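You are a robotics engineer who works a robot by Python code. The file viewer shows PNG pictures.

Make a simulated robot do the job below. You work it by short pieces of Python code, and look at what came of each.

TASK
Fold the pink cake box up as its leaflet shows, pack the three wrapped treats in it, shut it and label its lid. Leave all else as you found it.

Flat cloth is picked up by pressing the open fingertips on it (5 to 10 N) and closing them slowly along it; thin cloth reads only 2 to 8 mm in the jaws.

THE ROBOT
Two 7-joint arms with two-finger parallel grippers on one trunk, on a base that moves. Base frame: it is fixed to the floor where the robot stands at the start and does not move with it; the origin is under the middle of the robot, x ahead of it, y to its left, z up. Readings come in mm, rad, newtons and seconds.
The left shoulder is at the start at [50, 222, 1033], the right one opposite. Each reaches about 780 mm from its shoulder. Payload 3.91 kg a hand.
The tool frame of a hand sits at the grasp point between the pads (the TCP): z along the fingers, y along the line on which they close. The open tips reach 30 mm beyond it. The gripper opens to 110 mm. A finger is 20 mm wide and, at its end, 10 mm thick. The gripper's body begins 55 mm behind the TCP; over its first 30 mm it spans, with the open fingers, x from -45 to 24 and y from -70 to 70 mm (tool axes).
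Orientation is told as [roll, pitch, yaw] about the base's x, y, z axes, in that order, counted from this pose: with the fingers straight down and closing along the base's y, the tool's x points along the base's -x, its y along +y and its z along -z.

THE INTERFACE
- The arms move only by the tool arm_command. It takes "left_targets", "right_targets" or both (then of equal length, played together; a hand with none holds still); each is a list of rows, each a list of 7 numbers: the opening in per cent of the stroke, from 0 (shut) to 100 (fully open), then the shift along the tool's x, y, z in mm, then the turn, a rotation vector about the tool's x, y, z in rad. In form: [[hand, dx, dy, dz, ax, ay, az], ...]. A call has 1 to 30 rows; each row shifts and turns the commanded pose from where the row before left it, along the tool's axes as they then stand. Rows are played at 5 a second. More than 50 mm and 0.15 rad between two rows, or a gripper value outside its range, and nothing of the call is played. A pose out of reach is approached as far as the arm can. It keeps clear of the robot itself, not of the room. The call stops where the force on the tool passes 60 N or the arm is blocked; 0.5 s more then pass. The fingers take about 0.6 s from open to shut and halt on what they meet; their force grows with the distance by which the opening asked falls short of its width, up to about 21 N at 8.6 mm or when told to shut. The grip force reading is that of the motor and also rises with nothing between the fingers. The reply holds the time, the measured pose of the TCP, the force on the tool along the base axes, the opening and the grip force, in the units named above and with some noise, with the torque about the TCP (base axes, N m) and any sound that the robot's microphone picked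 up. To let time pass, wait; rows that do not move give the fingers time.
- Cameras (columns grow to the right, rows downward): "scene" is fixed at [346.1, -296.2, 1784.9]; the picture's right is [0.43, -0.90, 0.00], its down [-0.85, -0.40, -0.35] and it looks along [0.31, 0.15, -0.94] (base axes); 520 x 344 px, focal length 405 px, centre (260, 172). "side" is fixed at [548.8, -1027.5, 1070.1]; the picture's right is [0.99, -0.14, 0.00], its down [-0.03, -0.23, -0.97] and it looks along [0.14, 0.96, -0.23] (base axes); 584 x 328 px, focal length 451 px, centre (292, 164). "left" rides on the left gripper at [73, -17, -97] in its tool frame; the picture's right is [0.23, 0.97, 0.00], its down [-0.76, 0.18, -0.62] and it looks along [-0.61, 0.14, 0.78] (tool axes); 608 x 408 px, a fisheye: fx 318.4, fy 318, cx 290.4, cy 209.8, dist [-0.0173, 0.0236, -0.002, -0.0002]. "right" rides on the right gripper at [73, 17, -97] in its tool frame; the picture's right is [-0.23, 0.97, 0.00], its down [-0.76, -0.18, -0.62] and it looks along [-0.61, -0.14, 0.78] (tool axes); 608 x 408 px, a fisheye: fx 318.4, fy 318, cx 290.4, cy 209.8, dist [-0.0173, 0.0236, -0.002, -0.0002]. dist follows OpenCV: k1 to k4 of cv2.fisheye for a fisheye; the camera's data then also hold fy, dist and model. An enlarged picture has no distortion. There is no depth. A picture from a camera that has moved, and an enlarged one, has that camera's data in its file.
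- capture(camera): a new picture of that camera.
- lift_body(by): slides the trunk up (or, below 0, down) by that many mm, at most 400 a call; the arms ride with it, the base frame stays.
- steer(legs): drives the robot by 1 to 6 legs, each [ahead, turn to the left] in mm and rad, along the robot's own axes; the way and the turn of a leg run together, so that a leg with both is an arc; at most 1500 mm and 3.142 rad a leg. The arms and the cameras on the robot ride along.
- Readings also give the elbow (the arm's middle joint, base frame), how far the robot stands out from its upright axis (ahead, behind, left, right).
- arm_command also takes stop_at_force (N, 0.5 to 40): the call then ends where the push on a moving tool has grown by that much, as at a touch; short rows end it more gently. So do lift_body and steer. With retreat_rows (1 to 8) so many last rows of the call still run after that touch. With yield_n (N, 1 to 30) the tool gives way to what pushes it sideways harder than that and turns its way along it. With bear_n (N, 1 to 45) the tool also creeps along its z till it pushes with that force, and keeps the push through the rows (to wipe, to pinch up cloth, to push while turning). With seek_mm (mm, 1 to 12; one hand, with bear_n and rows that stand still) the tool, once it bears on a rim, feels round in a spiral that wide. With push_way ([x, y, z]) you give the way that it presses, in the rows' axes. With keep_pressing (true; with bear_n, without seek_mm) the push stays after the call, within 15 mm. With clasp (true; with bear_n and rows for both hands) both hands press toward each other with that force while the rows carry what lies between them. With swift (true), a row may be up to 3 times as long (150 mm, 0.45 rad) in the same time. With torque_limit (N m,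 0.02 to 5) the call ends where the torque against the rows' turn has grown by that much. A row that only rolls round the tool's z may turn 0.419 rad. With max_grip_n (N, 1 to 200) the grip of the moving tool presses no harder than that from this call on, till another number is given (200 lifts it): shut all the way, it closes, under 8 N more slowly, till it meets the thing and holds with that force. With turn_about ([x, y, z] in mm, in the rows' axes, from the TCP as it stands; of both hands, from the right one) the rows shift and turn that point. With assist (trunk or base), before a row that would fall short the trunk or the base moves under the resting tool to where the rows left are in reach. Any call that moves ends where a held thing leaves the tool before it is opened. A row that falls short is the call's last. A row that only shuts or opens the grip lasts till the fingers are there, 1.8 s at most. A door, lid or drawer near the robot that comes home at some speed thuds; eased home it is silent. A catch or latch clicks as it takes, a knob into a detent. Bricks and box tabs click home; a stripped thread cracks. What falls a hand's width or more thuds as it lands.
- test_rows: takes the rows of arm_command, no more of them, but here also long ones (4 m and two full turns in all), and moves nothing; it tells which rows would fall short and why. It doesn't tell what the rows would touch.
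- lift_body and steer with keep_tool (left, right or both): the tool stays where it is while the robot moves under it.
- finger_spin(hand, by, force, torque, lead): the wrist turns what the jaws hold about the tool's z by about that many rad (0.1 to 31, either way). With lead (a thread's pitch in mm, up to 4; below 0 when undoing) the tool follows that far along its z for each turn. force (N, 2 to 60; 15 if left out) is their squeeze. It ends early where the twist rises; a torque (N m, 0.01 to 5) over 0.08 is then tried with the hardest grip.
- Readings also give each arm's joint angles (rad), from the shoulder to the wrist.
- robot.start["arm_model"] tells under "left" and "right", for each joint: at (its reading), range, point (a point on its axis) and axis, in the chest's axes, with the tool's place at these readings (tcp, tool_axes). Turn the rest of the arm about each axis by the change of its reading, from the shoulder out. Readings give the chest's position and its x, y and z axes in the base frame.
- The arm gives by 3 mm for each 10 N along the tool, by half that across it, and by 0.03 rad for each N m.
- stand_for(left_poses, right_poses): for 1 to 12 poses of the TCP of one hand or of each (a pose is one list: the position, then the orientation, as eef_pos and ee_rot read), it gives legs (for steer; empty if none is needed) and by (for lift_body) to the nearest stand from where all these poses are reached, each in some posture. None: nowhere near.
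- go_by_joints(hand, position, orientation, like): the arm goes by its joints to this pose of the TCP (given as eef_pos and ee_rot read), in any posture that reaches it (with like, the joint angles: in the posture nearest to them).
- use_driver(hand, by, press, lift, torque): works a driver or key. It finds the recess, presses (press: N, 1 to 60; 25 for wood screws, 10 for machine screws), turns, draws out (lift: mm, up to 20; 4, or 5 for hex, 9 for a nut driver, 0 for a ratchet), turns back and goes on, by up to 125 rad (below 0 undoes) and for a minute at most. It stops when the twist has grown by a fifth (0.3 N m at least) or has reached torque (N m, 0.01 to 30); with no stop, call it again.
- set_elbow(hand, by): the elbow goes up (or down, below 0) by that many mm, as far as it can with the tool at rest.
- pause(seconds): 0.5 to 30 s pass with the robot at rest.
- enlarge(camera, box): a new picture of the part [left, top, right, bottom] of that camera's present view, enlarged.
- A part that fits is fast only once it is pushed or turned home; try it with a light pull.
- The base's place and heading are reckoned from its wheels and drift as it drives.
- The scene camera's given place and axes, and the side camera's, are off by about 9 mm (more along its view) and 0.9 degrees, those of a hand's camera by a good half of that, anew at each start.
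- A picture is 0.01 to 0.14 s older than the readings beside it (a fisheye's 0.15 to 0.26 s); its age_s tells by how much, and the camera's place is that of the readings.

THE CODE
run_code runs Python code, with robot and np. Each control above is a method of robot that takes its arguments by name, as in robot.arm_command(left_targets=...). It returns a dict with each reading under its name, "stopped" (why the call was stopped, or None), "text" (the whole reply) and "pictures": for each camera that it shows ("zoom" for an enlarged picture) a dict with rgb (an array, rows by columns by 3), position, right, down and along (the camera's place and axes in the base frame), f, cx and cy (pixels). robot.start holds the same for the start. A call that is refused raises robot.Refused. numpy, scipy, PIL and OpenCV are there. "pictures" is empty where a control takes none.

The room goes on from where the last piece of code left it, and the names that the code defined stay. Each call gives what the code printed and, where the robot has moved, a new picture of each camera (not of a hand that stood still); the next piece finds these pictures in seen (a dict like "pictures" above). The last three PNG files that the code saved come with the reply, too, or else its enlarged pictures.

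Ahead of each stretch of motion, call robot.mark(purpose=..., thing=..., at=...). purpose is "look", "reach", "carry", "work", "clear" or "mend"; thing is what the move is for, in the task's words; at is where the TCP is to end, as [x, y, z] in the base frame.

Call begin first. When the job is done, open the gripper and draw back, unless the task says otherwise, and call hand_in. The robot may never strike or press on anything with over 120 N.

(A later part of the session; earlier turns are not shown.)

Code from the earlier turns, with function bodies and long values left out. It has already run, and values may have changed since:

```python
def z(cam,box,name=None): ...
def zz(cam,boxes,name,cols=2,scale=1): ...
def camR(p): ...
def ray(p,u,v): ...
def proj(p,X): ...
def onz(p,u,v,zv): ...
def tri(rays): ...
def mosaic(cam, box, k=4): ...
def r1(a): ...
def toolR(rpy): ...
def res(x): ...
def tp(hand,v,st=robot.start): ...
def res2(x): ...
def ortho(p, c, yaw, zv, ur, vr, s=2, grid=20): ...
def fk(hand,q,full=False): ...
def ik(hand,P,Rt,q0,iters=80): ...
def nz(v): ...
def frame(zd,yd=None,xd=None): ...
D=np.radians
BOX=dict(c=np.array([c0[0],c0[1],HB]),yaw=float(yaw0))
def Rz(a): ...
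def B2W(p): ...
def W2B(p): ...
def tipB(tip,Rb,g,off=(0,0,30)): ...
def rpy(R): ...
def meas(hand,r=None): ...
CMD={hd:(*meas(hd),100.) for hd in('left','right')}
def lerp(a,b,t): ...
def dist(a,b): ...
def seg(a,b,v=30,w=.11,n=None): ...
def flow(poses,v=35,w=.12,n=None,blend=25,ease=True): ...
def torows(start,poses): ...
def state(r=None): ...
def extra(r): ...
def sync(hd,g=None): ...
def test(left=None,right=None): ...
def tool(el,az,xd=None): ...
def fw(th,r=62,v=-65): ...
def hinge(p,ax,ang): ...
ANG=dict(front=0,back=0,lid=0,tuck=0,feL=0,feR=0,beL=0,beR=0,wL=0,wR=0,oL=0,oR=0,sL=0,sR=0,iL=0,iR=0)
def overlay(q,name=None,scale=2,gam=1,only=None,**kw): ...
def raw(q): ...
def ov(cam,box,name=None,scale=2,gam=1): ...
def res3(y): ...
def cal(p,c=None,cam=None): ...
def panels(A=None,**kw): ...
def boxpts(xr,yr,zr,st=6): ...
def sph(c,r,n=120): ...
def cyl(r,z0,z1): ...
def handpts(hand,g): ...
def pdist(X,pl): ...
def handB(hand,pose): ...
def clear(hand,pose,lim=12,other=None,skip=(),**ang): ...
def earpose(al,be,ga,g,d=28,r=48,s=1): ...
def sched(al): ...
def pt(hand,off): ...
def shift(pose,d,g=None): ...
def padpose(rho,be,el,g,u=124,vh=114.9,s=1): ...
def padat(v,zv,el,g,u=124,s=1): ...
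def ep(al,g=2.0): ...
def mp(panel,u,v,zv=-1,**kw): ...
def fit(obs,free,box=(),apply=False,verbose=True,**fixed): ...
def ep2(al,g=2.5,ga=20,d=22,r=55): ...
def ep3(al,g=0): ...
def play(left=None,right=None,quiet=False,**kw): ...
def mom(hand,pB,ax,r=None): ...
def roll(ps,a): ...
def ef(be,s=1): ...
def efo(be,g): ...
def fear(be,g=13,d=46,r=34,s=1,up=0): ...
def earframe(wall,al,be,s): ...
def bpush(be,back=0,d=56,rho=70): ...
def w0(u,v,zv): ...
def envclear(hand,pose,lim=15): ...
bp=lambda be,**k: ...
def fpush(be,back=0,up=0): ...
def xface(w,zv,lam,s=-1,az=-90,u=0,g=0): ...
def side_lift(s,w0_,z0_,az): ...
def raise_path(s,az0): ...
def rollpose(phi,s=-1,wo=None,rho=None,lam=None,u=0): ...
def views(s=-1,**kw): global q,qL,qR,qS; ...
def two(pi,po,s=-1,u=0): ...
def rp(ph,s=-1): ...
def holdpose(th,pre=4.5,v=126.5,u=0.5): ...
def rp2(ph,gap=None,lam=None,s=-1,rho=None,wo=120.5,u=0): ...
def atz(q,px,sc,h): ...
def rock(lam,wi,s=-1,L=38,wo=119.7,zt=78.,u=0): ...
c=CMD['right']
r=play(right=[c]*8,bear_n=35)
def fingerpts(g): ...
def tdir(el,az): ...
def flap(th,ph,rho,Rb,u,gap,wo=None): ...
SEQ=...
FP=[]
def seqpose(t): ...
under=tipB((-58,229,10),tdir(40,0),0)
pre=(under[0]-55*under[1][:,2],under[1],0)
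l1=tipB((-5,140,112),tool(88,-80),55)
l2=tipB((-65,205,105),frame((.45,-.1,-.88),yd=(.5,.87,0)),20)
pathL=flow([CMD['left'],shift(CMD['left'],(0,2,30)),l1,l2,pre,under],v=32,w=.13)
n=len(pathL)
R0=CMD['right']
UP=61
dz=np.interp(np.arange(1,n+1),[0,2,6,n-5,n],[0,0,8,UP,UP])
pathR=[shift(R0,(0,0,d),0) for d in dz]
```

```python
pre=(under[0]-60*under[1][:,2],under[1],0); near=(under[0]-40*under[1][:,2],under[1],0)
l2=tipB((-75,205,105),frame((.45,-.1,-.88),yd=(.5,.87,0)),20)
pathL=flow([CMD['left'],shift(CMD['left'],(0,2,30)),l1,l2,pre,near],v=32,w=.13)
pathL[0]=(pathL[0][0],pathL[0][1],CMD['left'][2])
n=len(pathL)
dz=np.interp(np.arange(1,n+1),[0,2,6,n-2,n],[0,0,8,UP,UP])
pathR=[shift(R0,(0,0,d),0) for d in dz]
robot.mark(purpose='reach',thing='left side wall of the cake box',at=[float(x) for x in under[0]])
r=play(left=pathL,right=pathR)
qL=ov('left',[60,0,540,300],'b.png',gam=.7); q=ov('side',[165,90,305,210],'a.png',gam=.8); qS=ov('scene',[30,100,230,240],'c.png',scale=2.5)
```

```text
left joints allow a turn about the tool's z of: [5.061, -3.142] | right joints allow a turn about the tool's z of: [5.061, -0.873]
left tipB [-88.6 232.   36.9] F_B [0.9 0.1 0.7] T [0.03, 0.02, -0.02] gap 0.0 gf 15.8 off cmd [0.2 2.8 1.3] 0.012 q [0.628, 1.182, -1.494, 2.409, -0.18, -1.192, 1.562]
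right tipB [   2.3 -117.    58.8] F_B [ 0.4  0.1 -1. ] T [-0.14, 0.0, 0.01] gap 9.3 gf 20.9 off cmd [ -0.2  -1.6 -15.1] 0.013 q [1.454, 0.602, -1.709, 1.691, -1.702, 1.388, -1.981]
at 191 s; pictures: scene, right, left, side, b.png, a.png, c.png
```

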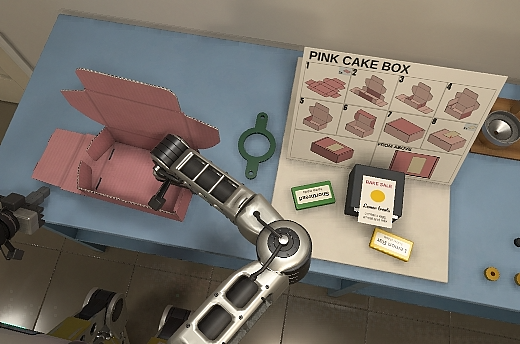

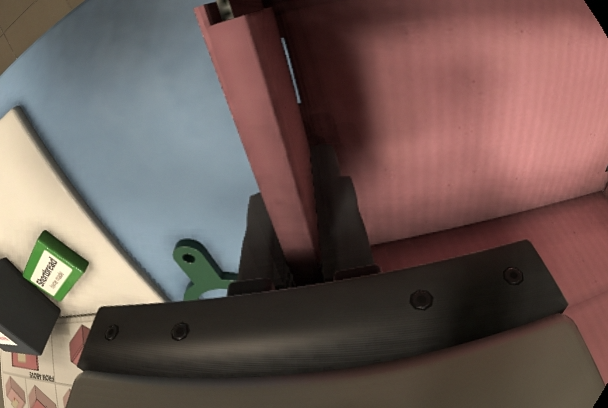

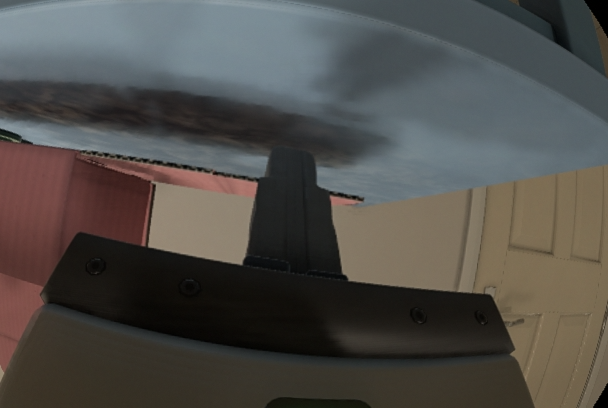

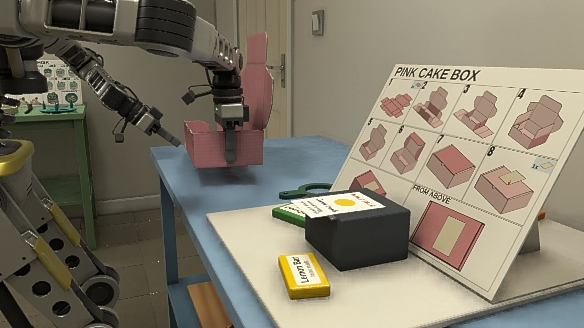

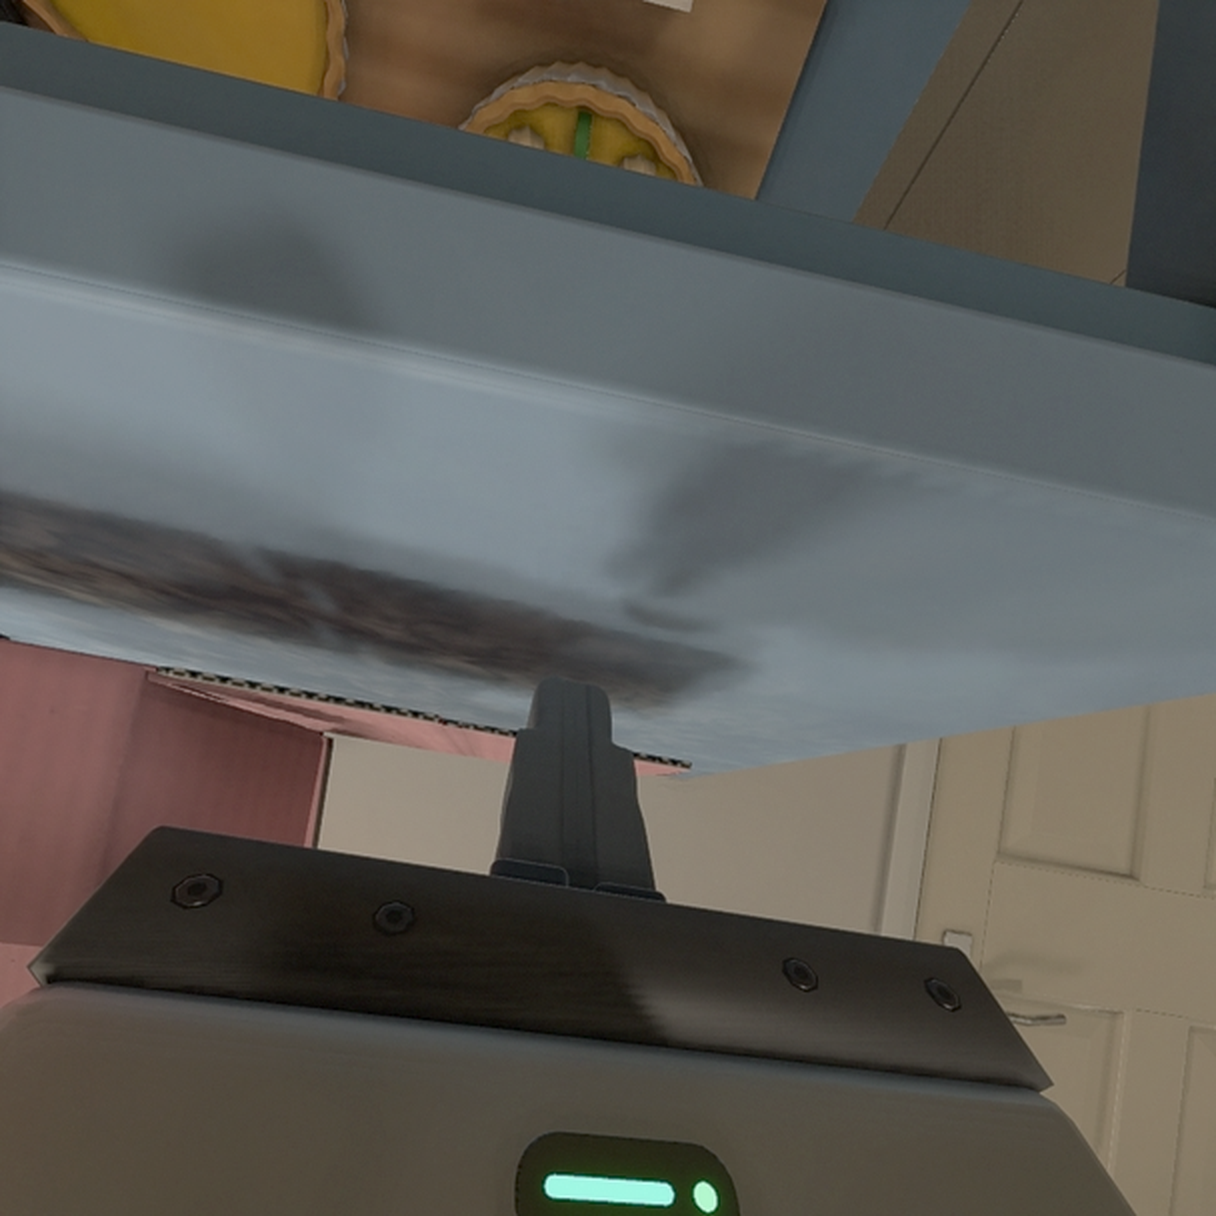

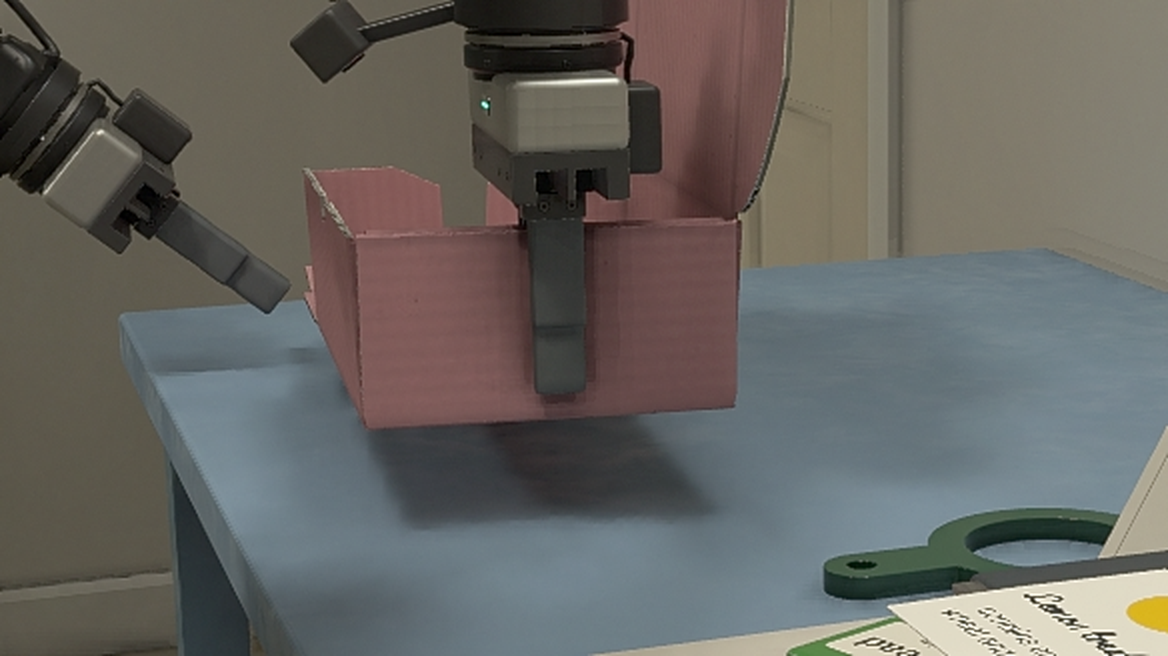

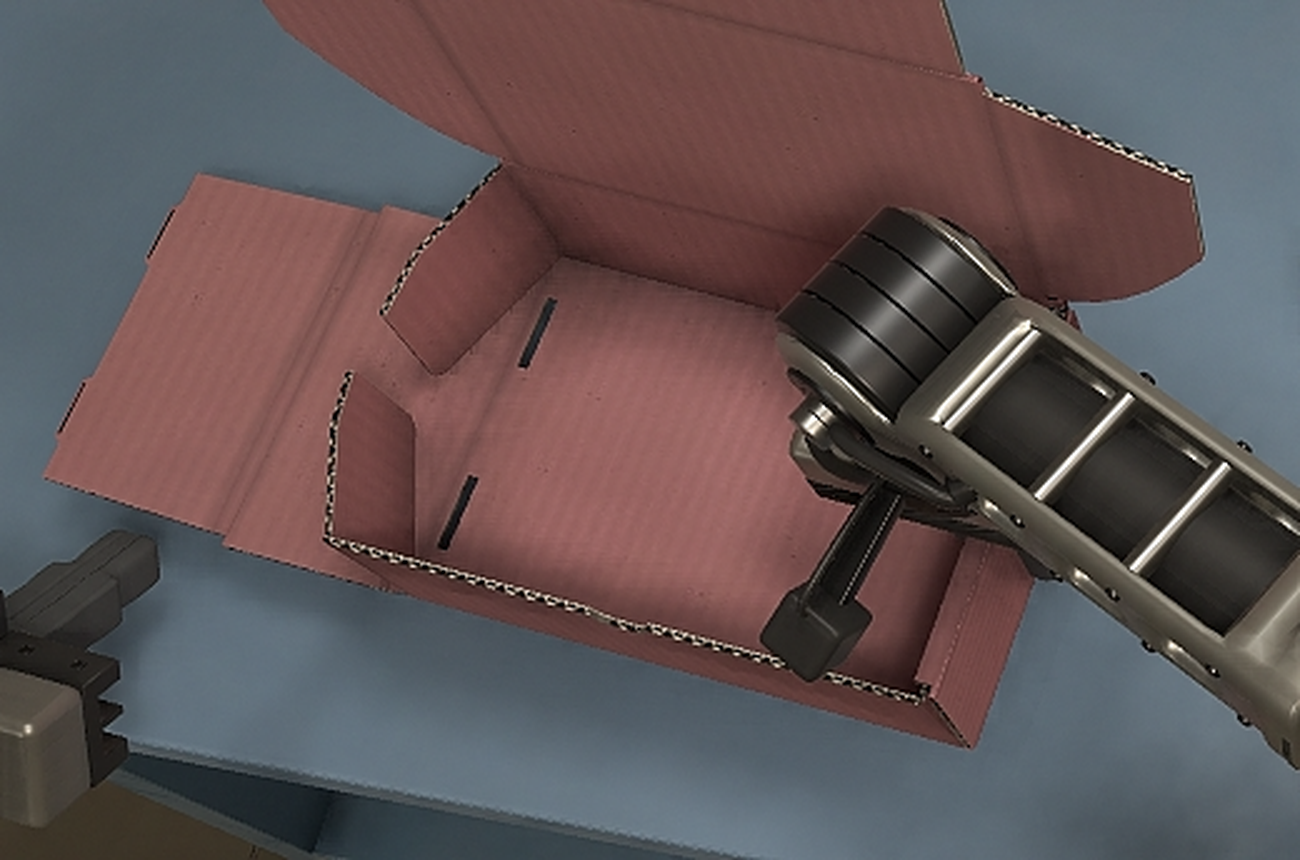

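```python
def onplane(q,px,sc,ax,val):
    o,d=ray(q,px[0]/sc-.5,px[1]/sc-.5); o=W2B(o); d=d@Rz(BOX['yaw']); return o+d*(val-o[ax])/d[ax]
for px in ((691,766),(640,758),(515,733),(300,695),(150,672)): print(px,onplane(qL,px,2,0,-74).round(1))
for a,b in (((691,766),(45,476)),((150,672),(385,588))):
    X,e=tri([ray(qL,a[0]/2-.5,a[1]/2-.5),ray(qS,b[0]/2.5-.5,b[1]/2.5-.5)]); print(W2B(X).round(1),np.round(e,1))
```

```text
(691, 766) [-74.  275.4  43.1]
(640, 758) [-74.  258.2  43.6]
(515, 733) [-74.  217.7  43.1]
(300, 695) [-74.  154.3  43.7]
(150, 672) [-74.  114.3  45.1]
[-67.5 277.9  42.3] [0. 0.]
[-78.2 120.9  47.6] [3.9 3.9]
at 191 s; pictures: none, as the robot has not moved
```

```python
sync('left',0); sync('right',0)
arc=[seqpose(t)[0] for t in np.arange(1.25,6.01,.25)]
arcf=flow([under]+arc,v=16,w=.11,blend=16)
pathL=seg(CMD['left'],under,n=2)+[under,under]+arcf
n=len(pathL); R1=CMD['right']
dz=np.interp(np.arange(1,n+1),[0,2,3,4,5,6,7,8,n],[0,0,-8,-22,-35,-44,-49,-51,-51])
pathR=[shift(R1,(0,0,d),0) for d in dz]
for p in pathL: print(W2B(p[0]+30*p[1][:,2]).round(0),round(p[2]*1.1,1),end='; ')
t1=robot.test_rows(left_targets=torows(CMD['left'],pathL),right_targets=torows(CMD['right'],pathR))['text']; print(n,t1)
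if 'every row is in reach' in t1:
    robot.mark(purpose='work',thing='left side wall of the cake box',at=[float(x) for x in pathL[-1][0]])
    r=play(left=pathL,right=pathR)
    ANG.update(oL=90,sL=25,iL=25,feL=89,beL=89)
    views(1)
```

```text
[-73. 230.  23.] 0.0; [-58. 229.  10.] 0.0; [-58. 229.  10.] 0.0; [-58. 229.  10.] 0.0; [-58. 228.  17.] 0.0; [-57. 220.  31.] 0.0; [-56. 210.  42.] 0.0; [-53. 197.  51.] 0.0; [-51. 184.  61.] 0.0; [-47. 174.  72.] 1.3; [-43. 167.  85.] 3.2; [-37. 157.  96.] 5.6; [-31. 147. 101.] 8.8; [-25. 139. 101.] 14.2; [-20. 131. 100.] 19.3; [-14. 124.  97.] 24.0; [-10. 118.  94.] 29.8; [ -6. 114.  90.] 36.2; [ -2. 110.  87.] 40.7; [  0. 108.  86.] 41.4; 20 every row is in reach
left joints allow a turn about the tool's z of: [3.665, -2.269] | right joints allow a turn about the tool's z of: [5.061, -0.873] | stops so far: 1, the hardest at 62 N | stopped in row 16 (left hand): the force on the tool passed its limit at 62 N (the readings are from after the stop); the commanded pose is now the measured one
STOPPED stopped in row 16 (left hand): the force on the tool passed its limit at 62 N (the readings are from after the stop); the commanded pose is now the measured one 
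left tipB [-19.4 169.2 101.4] F_B [-1.5 12.2 -1.8] T [0.23, 0.02, 0.13] gap 0.0 gf 0.1 off cmd [0. 0. 0.] 0.0 q [1.145, 1.154, -1.431, 2.068, 1.365, -0.731, 0.723]
right tipB [  11.1 -141.6    8.2] F_B [  0.2 -13.    5.3] T [1.2, 0.24, -0.3] gap 23.1 gf 21.6 off cmd [0. 0. 0.] 0.0 q [1.353, 0.66, -1.73, 1.62, -1.754, 1.257, -2.037]
at 195 s; hardest force stop 62 N; pictures: scene, right, left, side, a.png, b.png, c.png
```

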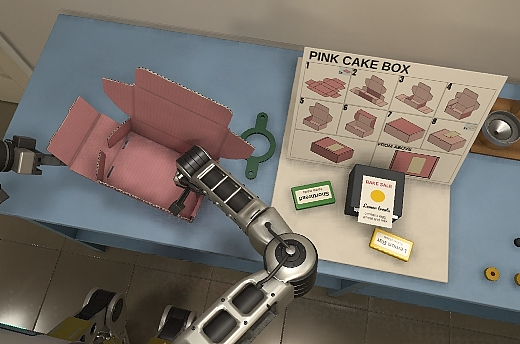

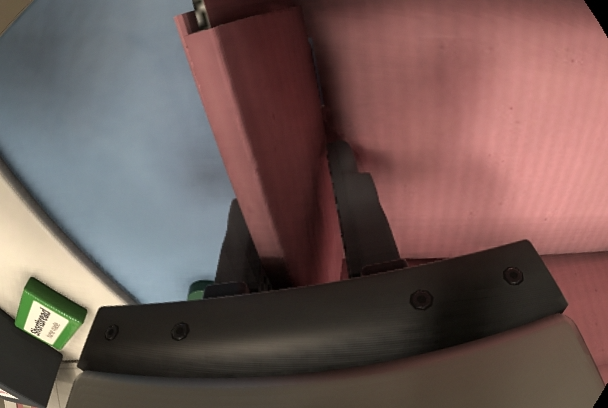

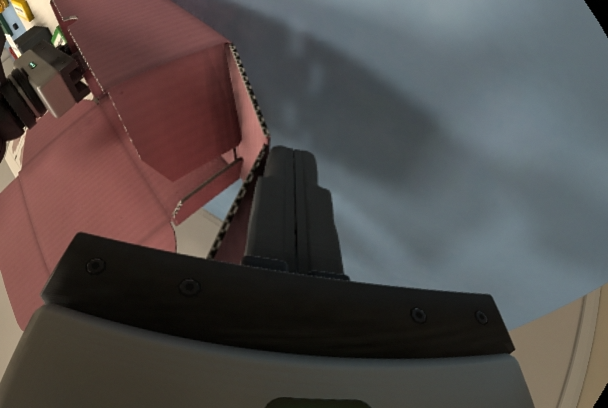

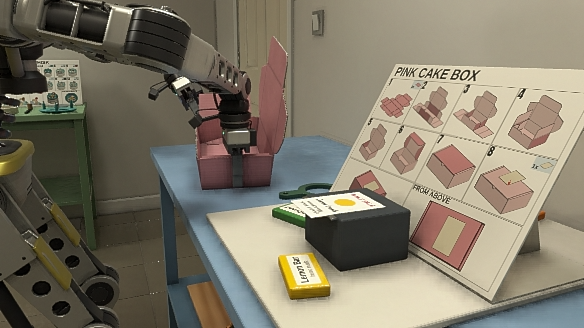

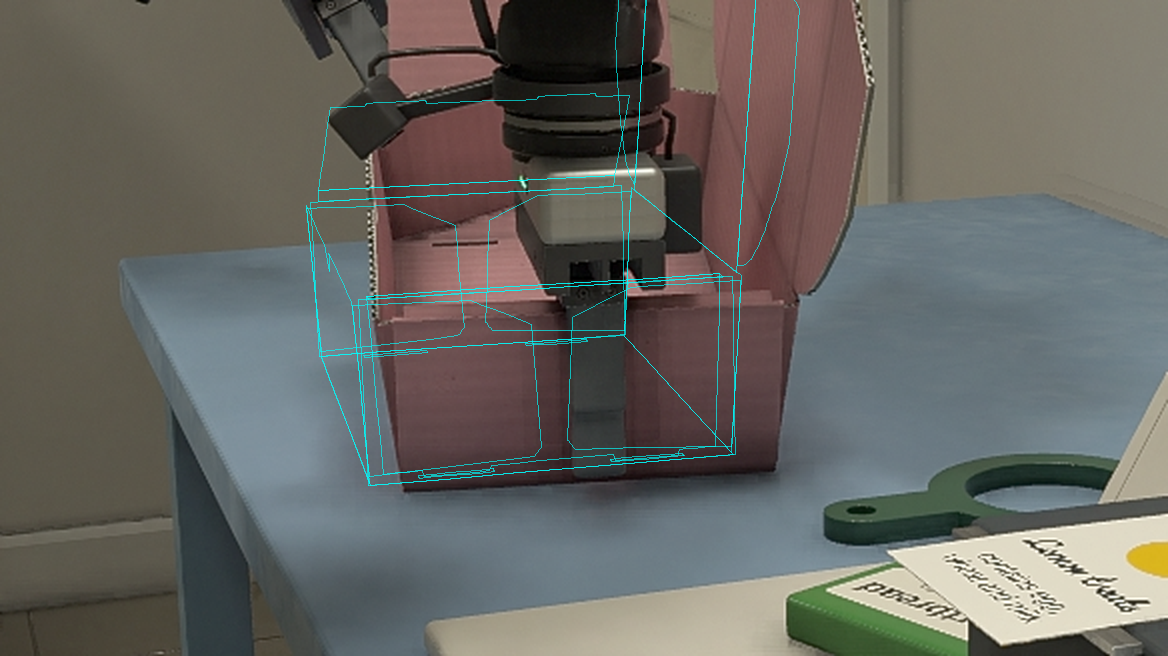

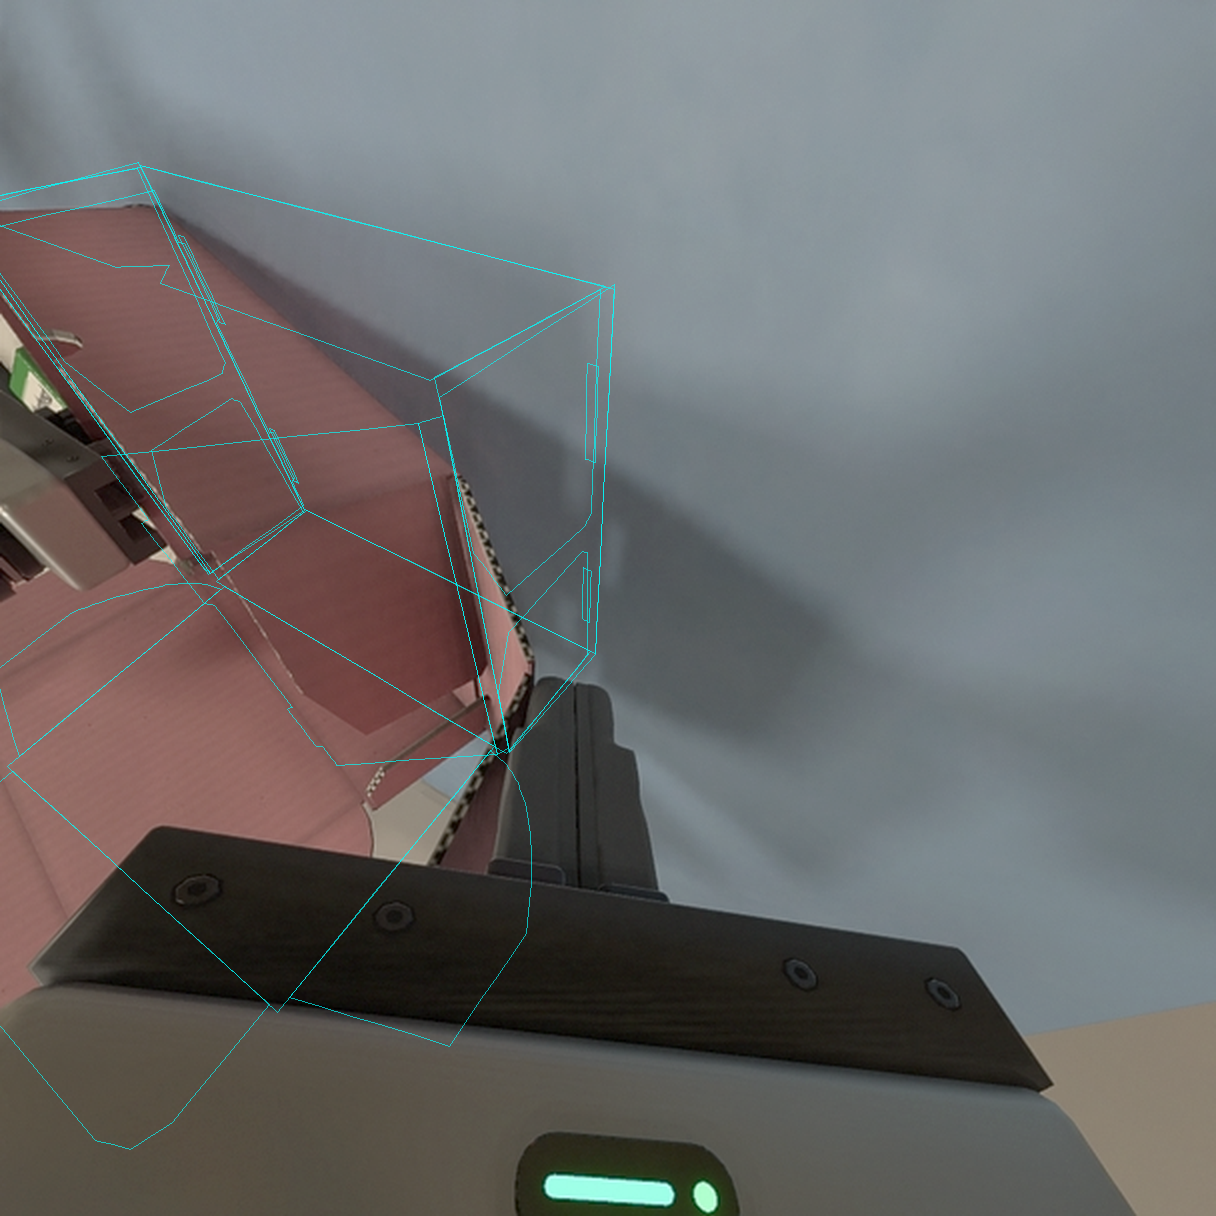

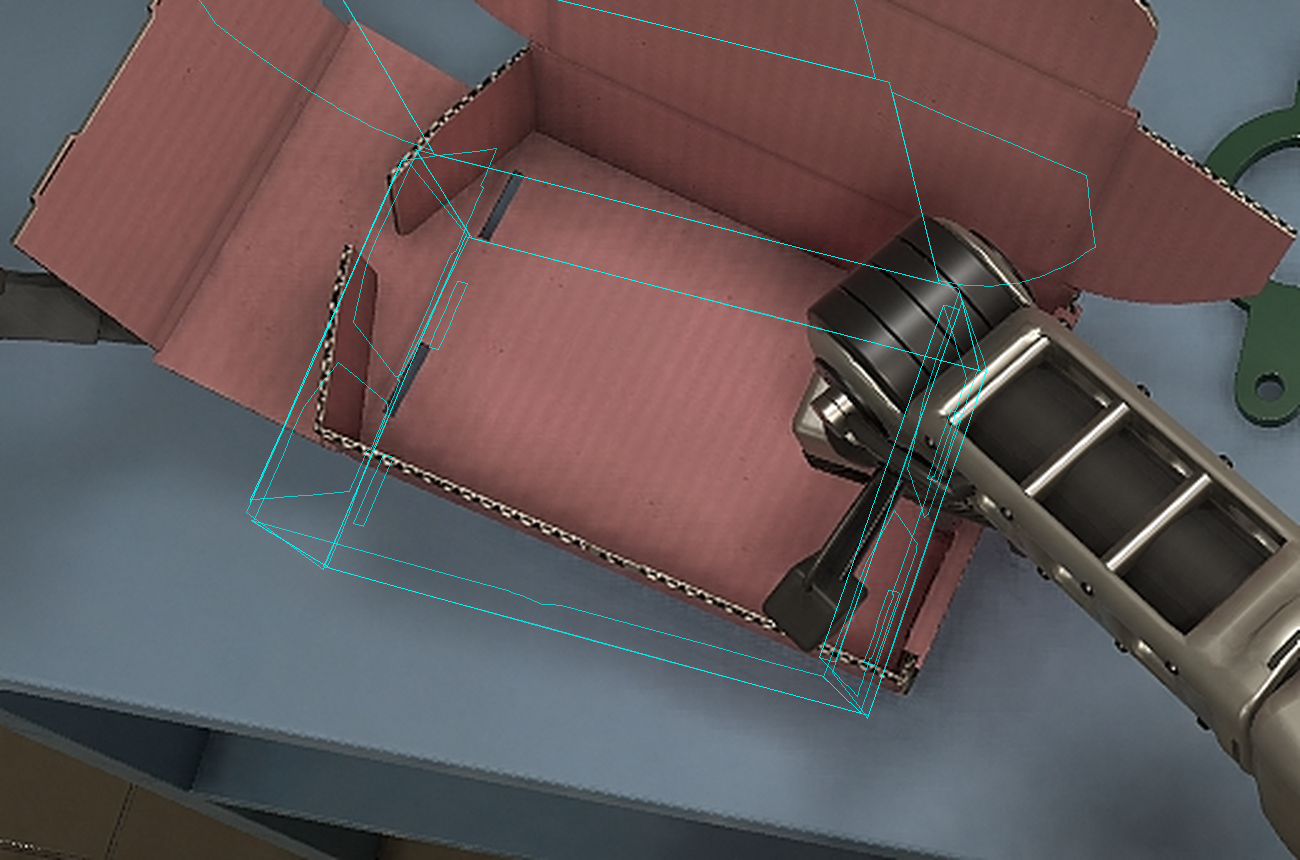

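```python
print(r['text'])
qR=ov('right',[100,0,420,280],'a.png',gam=.6)
qL=ov('left',[130,20,330,270],'b.png',gam=.6)
q=ov('side',[180,110,300,200],'c.png',gam=.7)
```

```text
t: 194.8
left_eef_pos: [479.4, 264.4, 906.1]
left_ee_rot: [-0.557, -0.456, 0.177]
left_contact_force: [-3.4, 11.8, -1.8]
left_ft_torque: [0.23, 0.02, 0.13]
left_finger_gap: 0.0
left_grasp_force: 0.1
left_joint angles: [1.145, 1.154, -1.431, 2.068, 1.365, -0.731, 0.723]
left_elbow: [165.6, 521.7, 1097.1]
right_eef_pos: [572.3, -52.3, 820.0]
right_ee_rot: [0.034, -0.007, 0.101]
right_contact_force: [2.3, -12.8, 5.3]
right_ft_torque: [1.2, 0.24, -0.3]
right_finger_gap: 23.1
right_grasp_force: 21.6
right_joint angles: [1.353, 0.66, -1.73, 1.62, -1.754, 1.257, -2.037]
right_elbow: [459.6, -309.7, 1093.5]
left joints allow a turn about the tool's z of: [3.665, -2.269]
right joints allow a turn about the tool's z of: [5.061, -0.873]
trunk travel left (down, up): [-393.0, 89.0]
robot x, y, heading: [93.8, 10.6, 0.213]
stands out: [504.0, 293.0, 551.0, 455.0]
chest position: [92.0, 8.6, 1151.1]
chest axes: [[0.9782, 0.2077, 0.0002], [-0.2077, 0.9782, -0.0005], [-0.0003, 0.0004, 1.0]]
stops so far: 1, the hardest at 62 N
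stopped in row 16 (left hand): the force on the tool passed its limit at 62 N (the readings are from after the stop); the commanded pose is now the measured one
at 195 s; pictures: a.png, b.png, c.png
```

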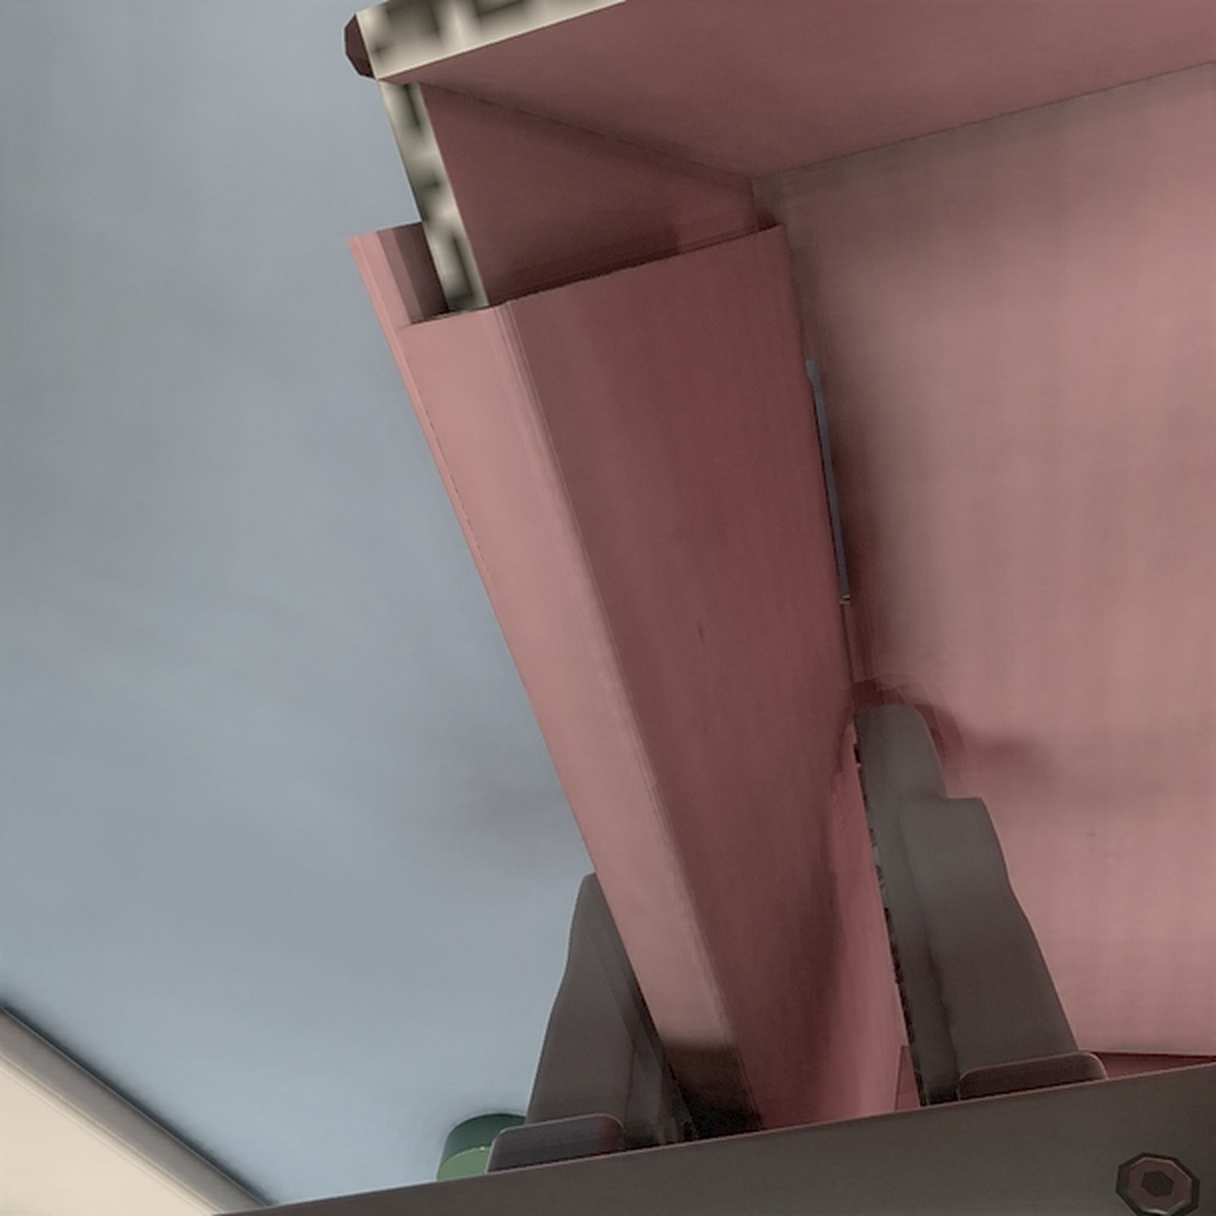

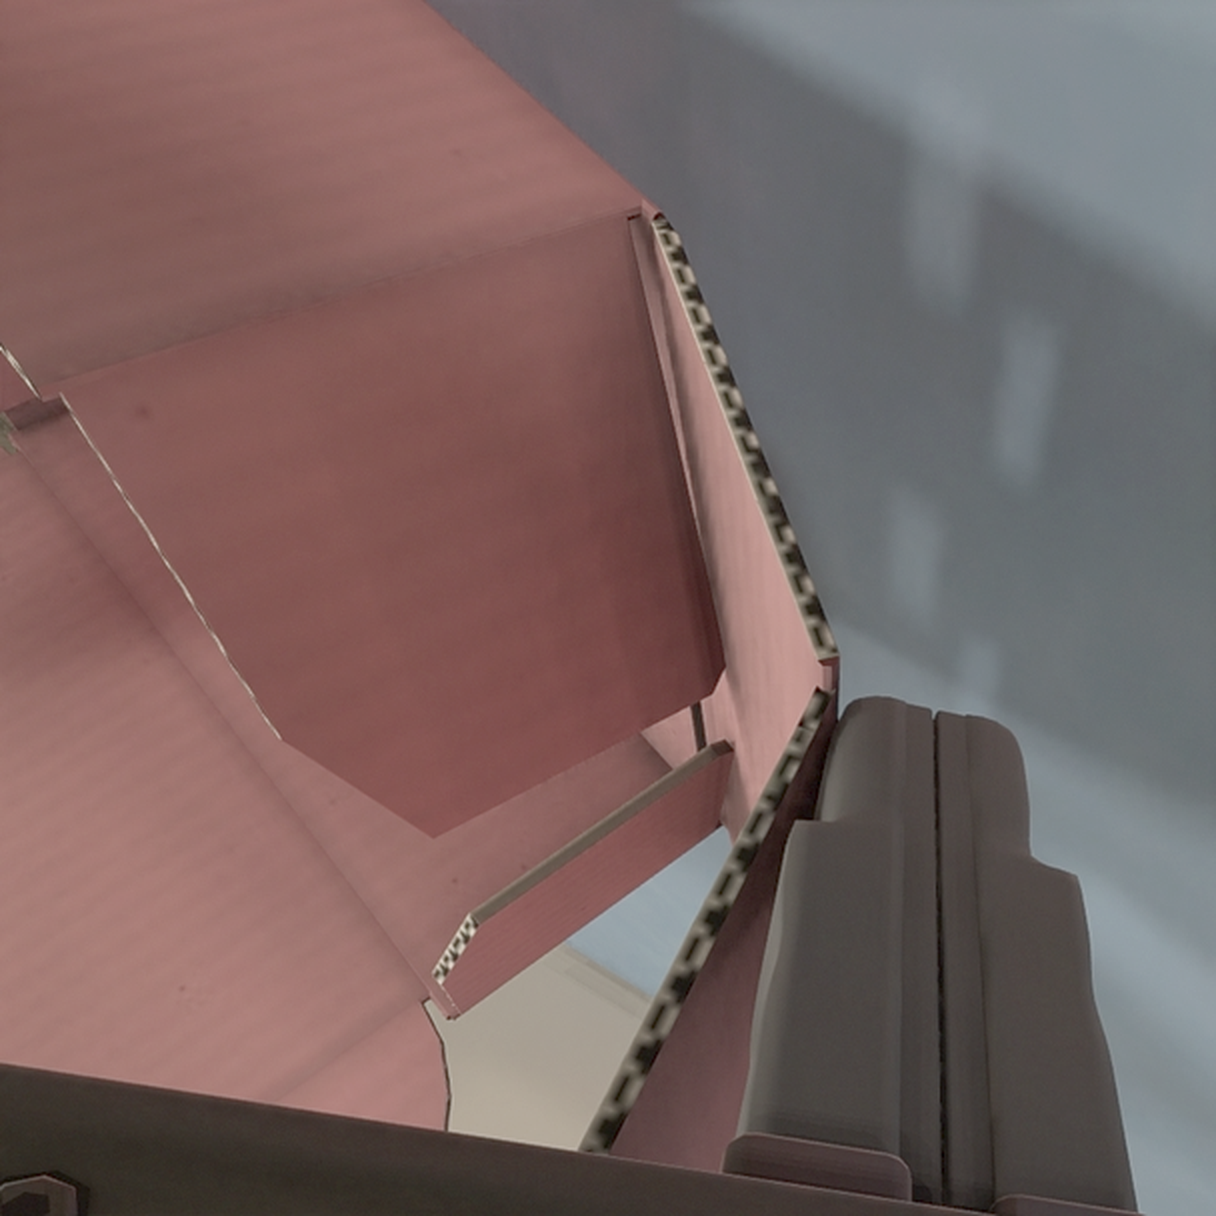

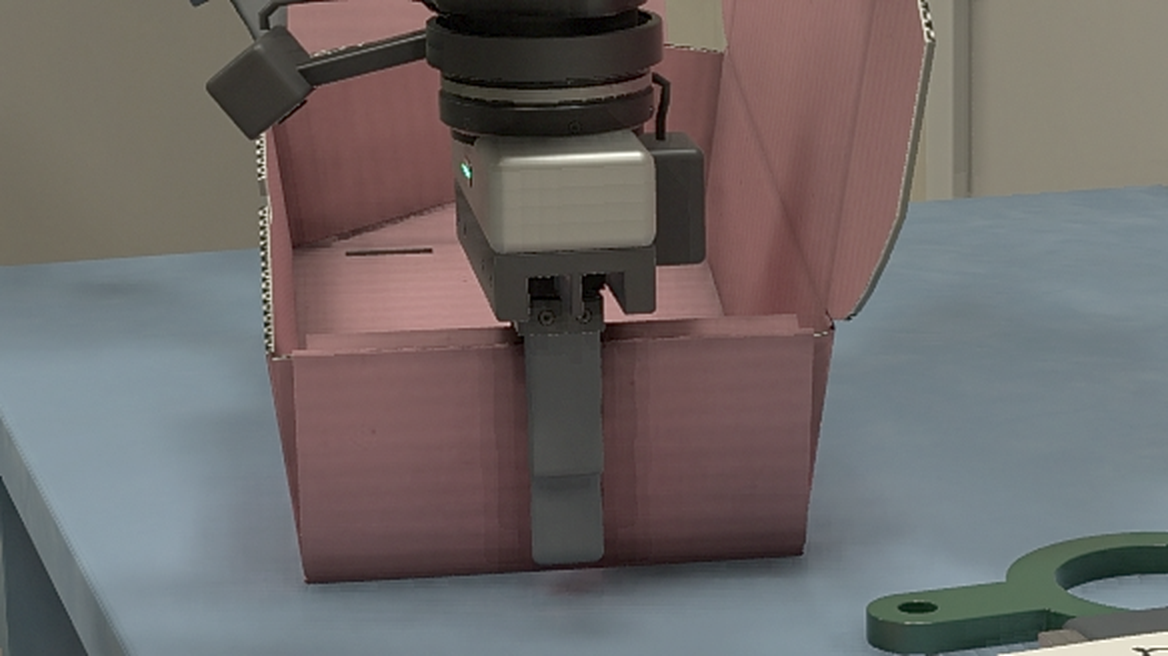

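```python
def T2(*ob):
    X,e=tri([ray(q_,px[0]/sc-.5,px[1]/sc-.5) for q_,px,sc in ob]); return W2B(X).round(1),np.round(e,1)
print('FL floor',T2((qL,(650,212),2),(qS,(340,450),2.5)))
print('FL top',T2((qL,(48,402),2),(qS,(320,432),2.5)))
print('outer top F',T2((qL,(830,657),2),(qS,(153,362),2.5)))
print('fe tip top',T2((qL,(435,836),2),(qS,(350,246),2.5)))
print('FR foot',atz(q,(305,582),2,-2).round(1),'BR foot',atz(q,(803,554),2,-2).round(1))
print('FR top',T2((q,(272,357),2),(qS,(905,690),2.5),(qR,(365,45),2)))
print('strip F',T2((q,(306,335),2),(qR,(510,302),2)),'outer F',T2((q,(293,351),2),(qR,(350,238),2)))
```

```text
FL floor (array([-43.2, 100.6,  60.2]), array([2.1, 2.1]))
FL top (array([-51.9,  77.1, 130.5]), array([0.2, 0.2]))
outer top F (array([-37.6, 161.3, 104.1]), array([1.1, 1.1]))
fe tip top (array([ 19.9,  97. , 126.6]), array([0.5, 0.5]))
FR foot [ -64.8 -126.9   -2. ] BR foot [  88.8 -143.4   -2. ]
FR top (array([ -74.5, -144.6,   72.7]), array([1.6, 1.7, 0.6]))
strip F (array([ -62.8, -140.9,   78.4]), array([0.4, 0.4])) outer F (array([ -67.5, -147.9,   75.4]), array([0.4, 0.4]))
at 195 s; pictures: none, as the robot has not moved
```

```python
Pr,Rr=meas('right'); tgtR=(Pr+Rz(BOX['yaw'])@[0,9.5,-1],Rz(0.101)@tool(90,0),0.)
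BOX['c']=B2W((17.6,-16.2,0)); BOX['yaw']=0.101
print(W2B(tgtR[0]+30*tgtR[1][:,2]).round(1),pt('left',(0,0,30)).round(1))
under=tipB((-57,226,11),tdir(40,0),0)
CMD['left']=(*CMD['left'][:2],0.); CMD['right']=(*CMD['right'][:2],0.)
pathL=flow([CMD['left'],tipB((-52,208,48),tdir(44,-22),0),under],v=20,w=.11)
n=len(pathL); pathR=seg(CMD['right'],tgtR,n=5)
robot.mark(purpose='mend',thing='left side wall of the cake box',at=[float(x) for x in under[0]])
r=play(left=pathL,right=pathR)
ANG.update(oL=15,sL=12,iL=12,feL=75,beL=75,front=84,back=84)
views(1)
```

```text
[  -0.  -117.1    7.2] [-47.6 182.9 101.4]
left joints allow a turn about the tool's z of: [5.236, -3.142] | right joints allow a turn about the tool's z of: [5.061, -0.873] | stops so far: 1, the hardest at 62 N
left tipB [-56.4 217.8  12.8] F_B [0.6 2.9 0.1] T [-0.07, -0.02, 0.0] gap 0.0 gf 0.0 off cmd [ 0.6 -7.7  1.8] 0.022 q [0.651, 1.014, -1.398, 2.169, -0.072, -1.042, 1.45]
right tipB [   0.3 -114.6   10.2] F_B [ 0.7 -1.3  6.9] T [0.5, -0.08, -0.11] gap 8.9 gf 21.5 off cmd [0.1 2.7 3. ] 0.014 q [1.363, 0.597, -1.74, 1.597, -1.766, 1.299, -2.0]
at 197 s; pictures: scene, right, left, side, a.png, b.png, c.png
```

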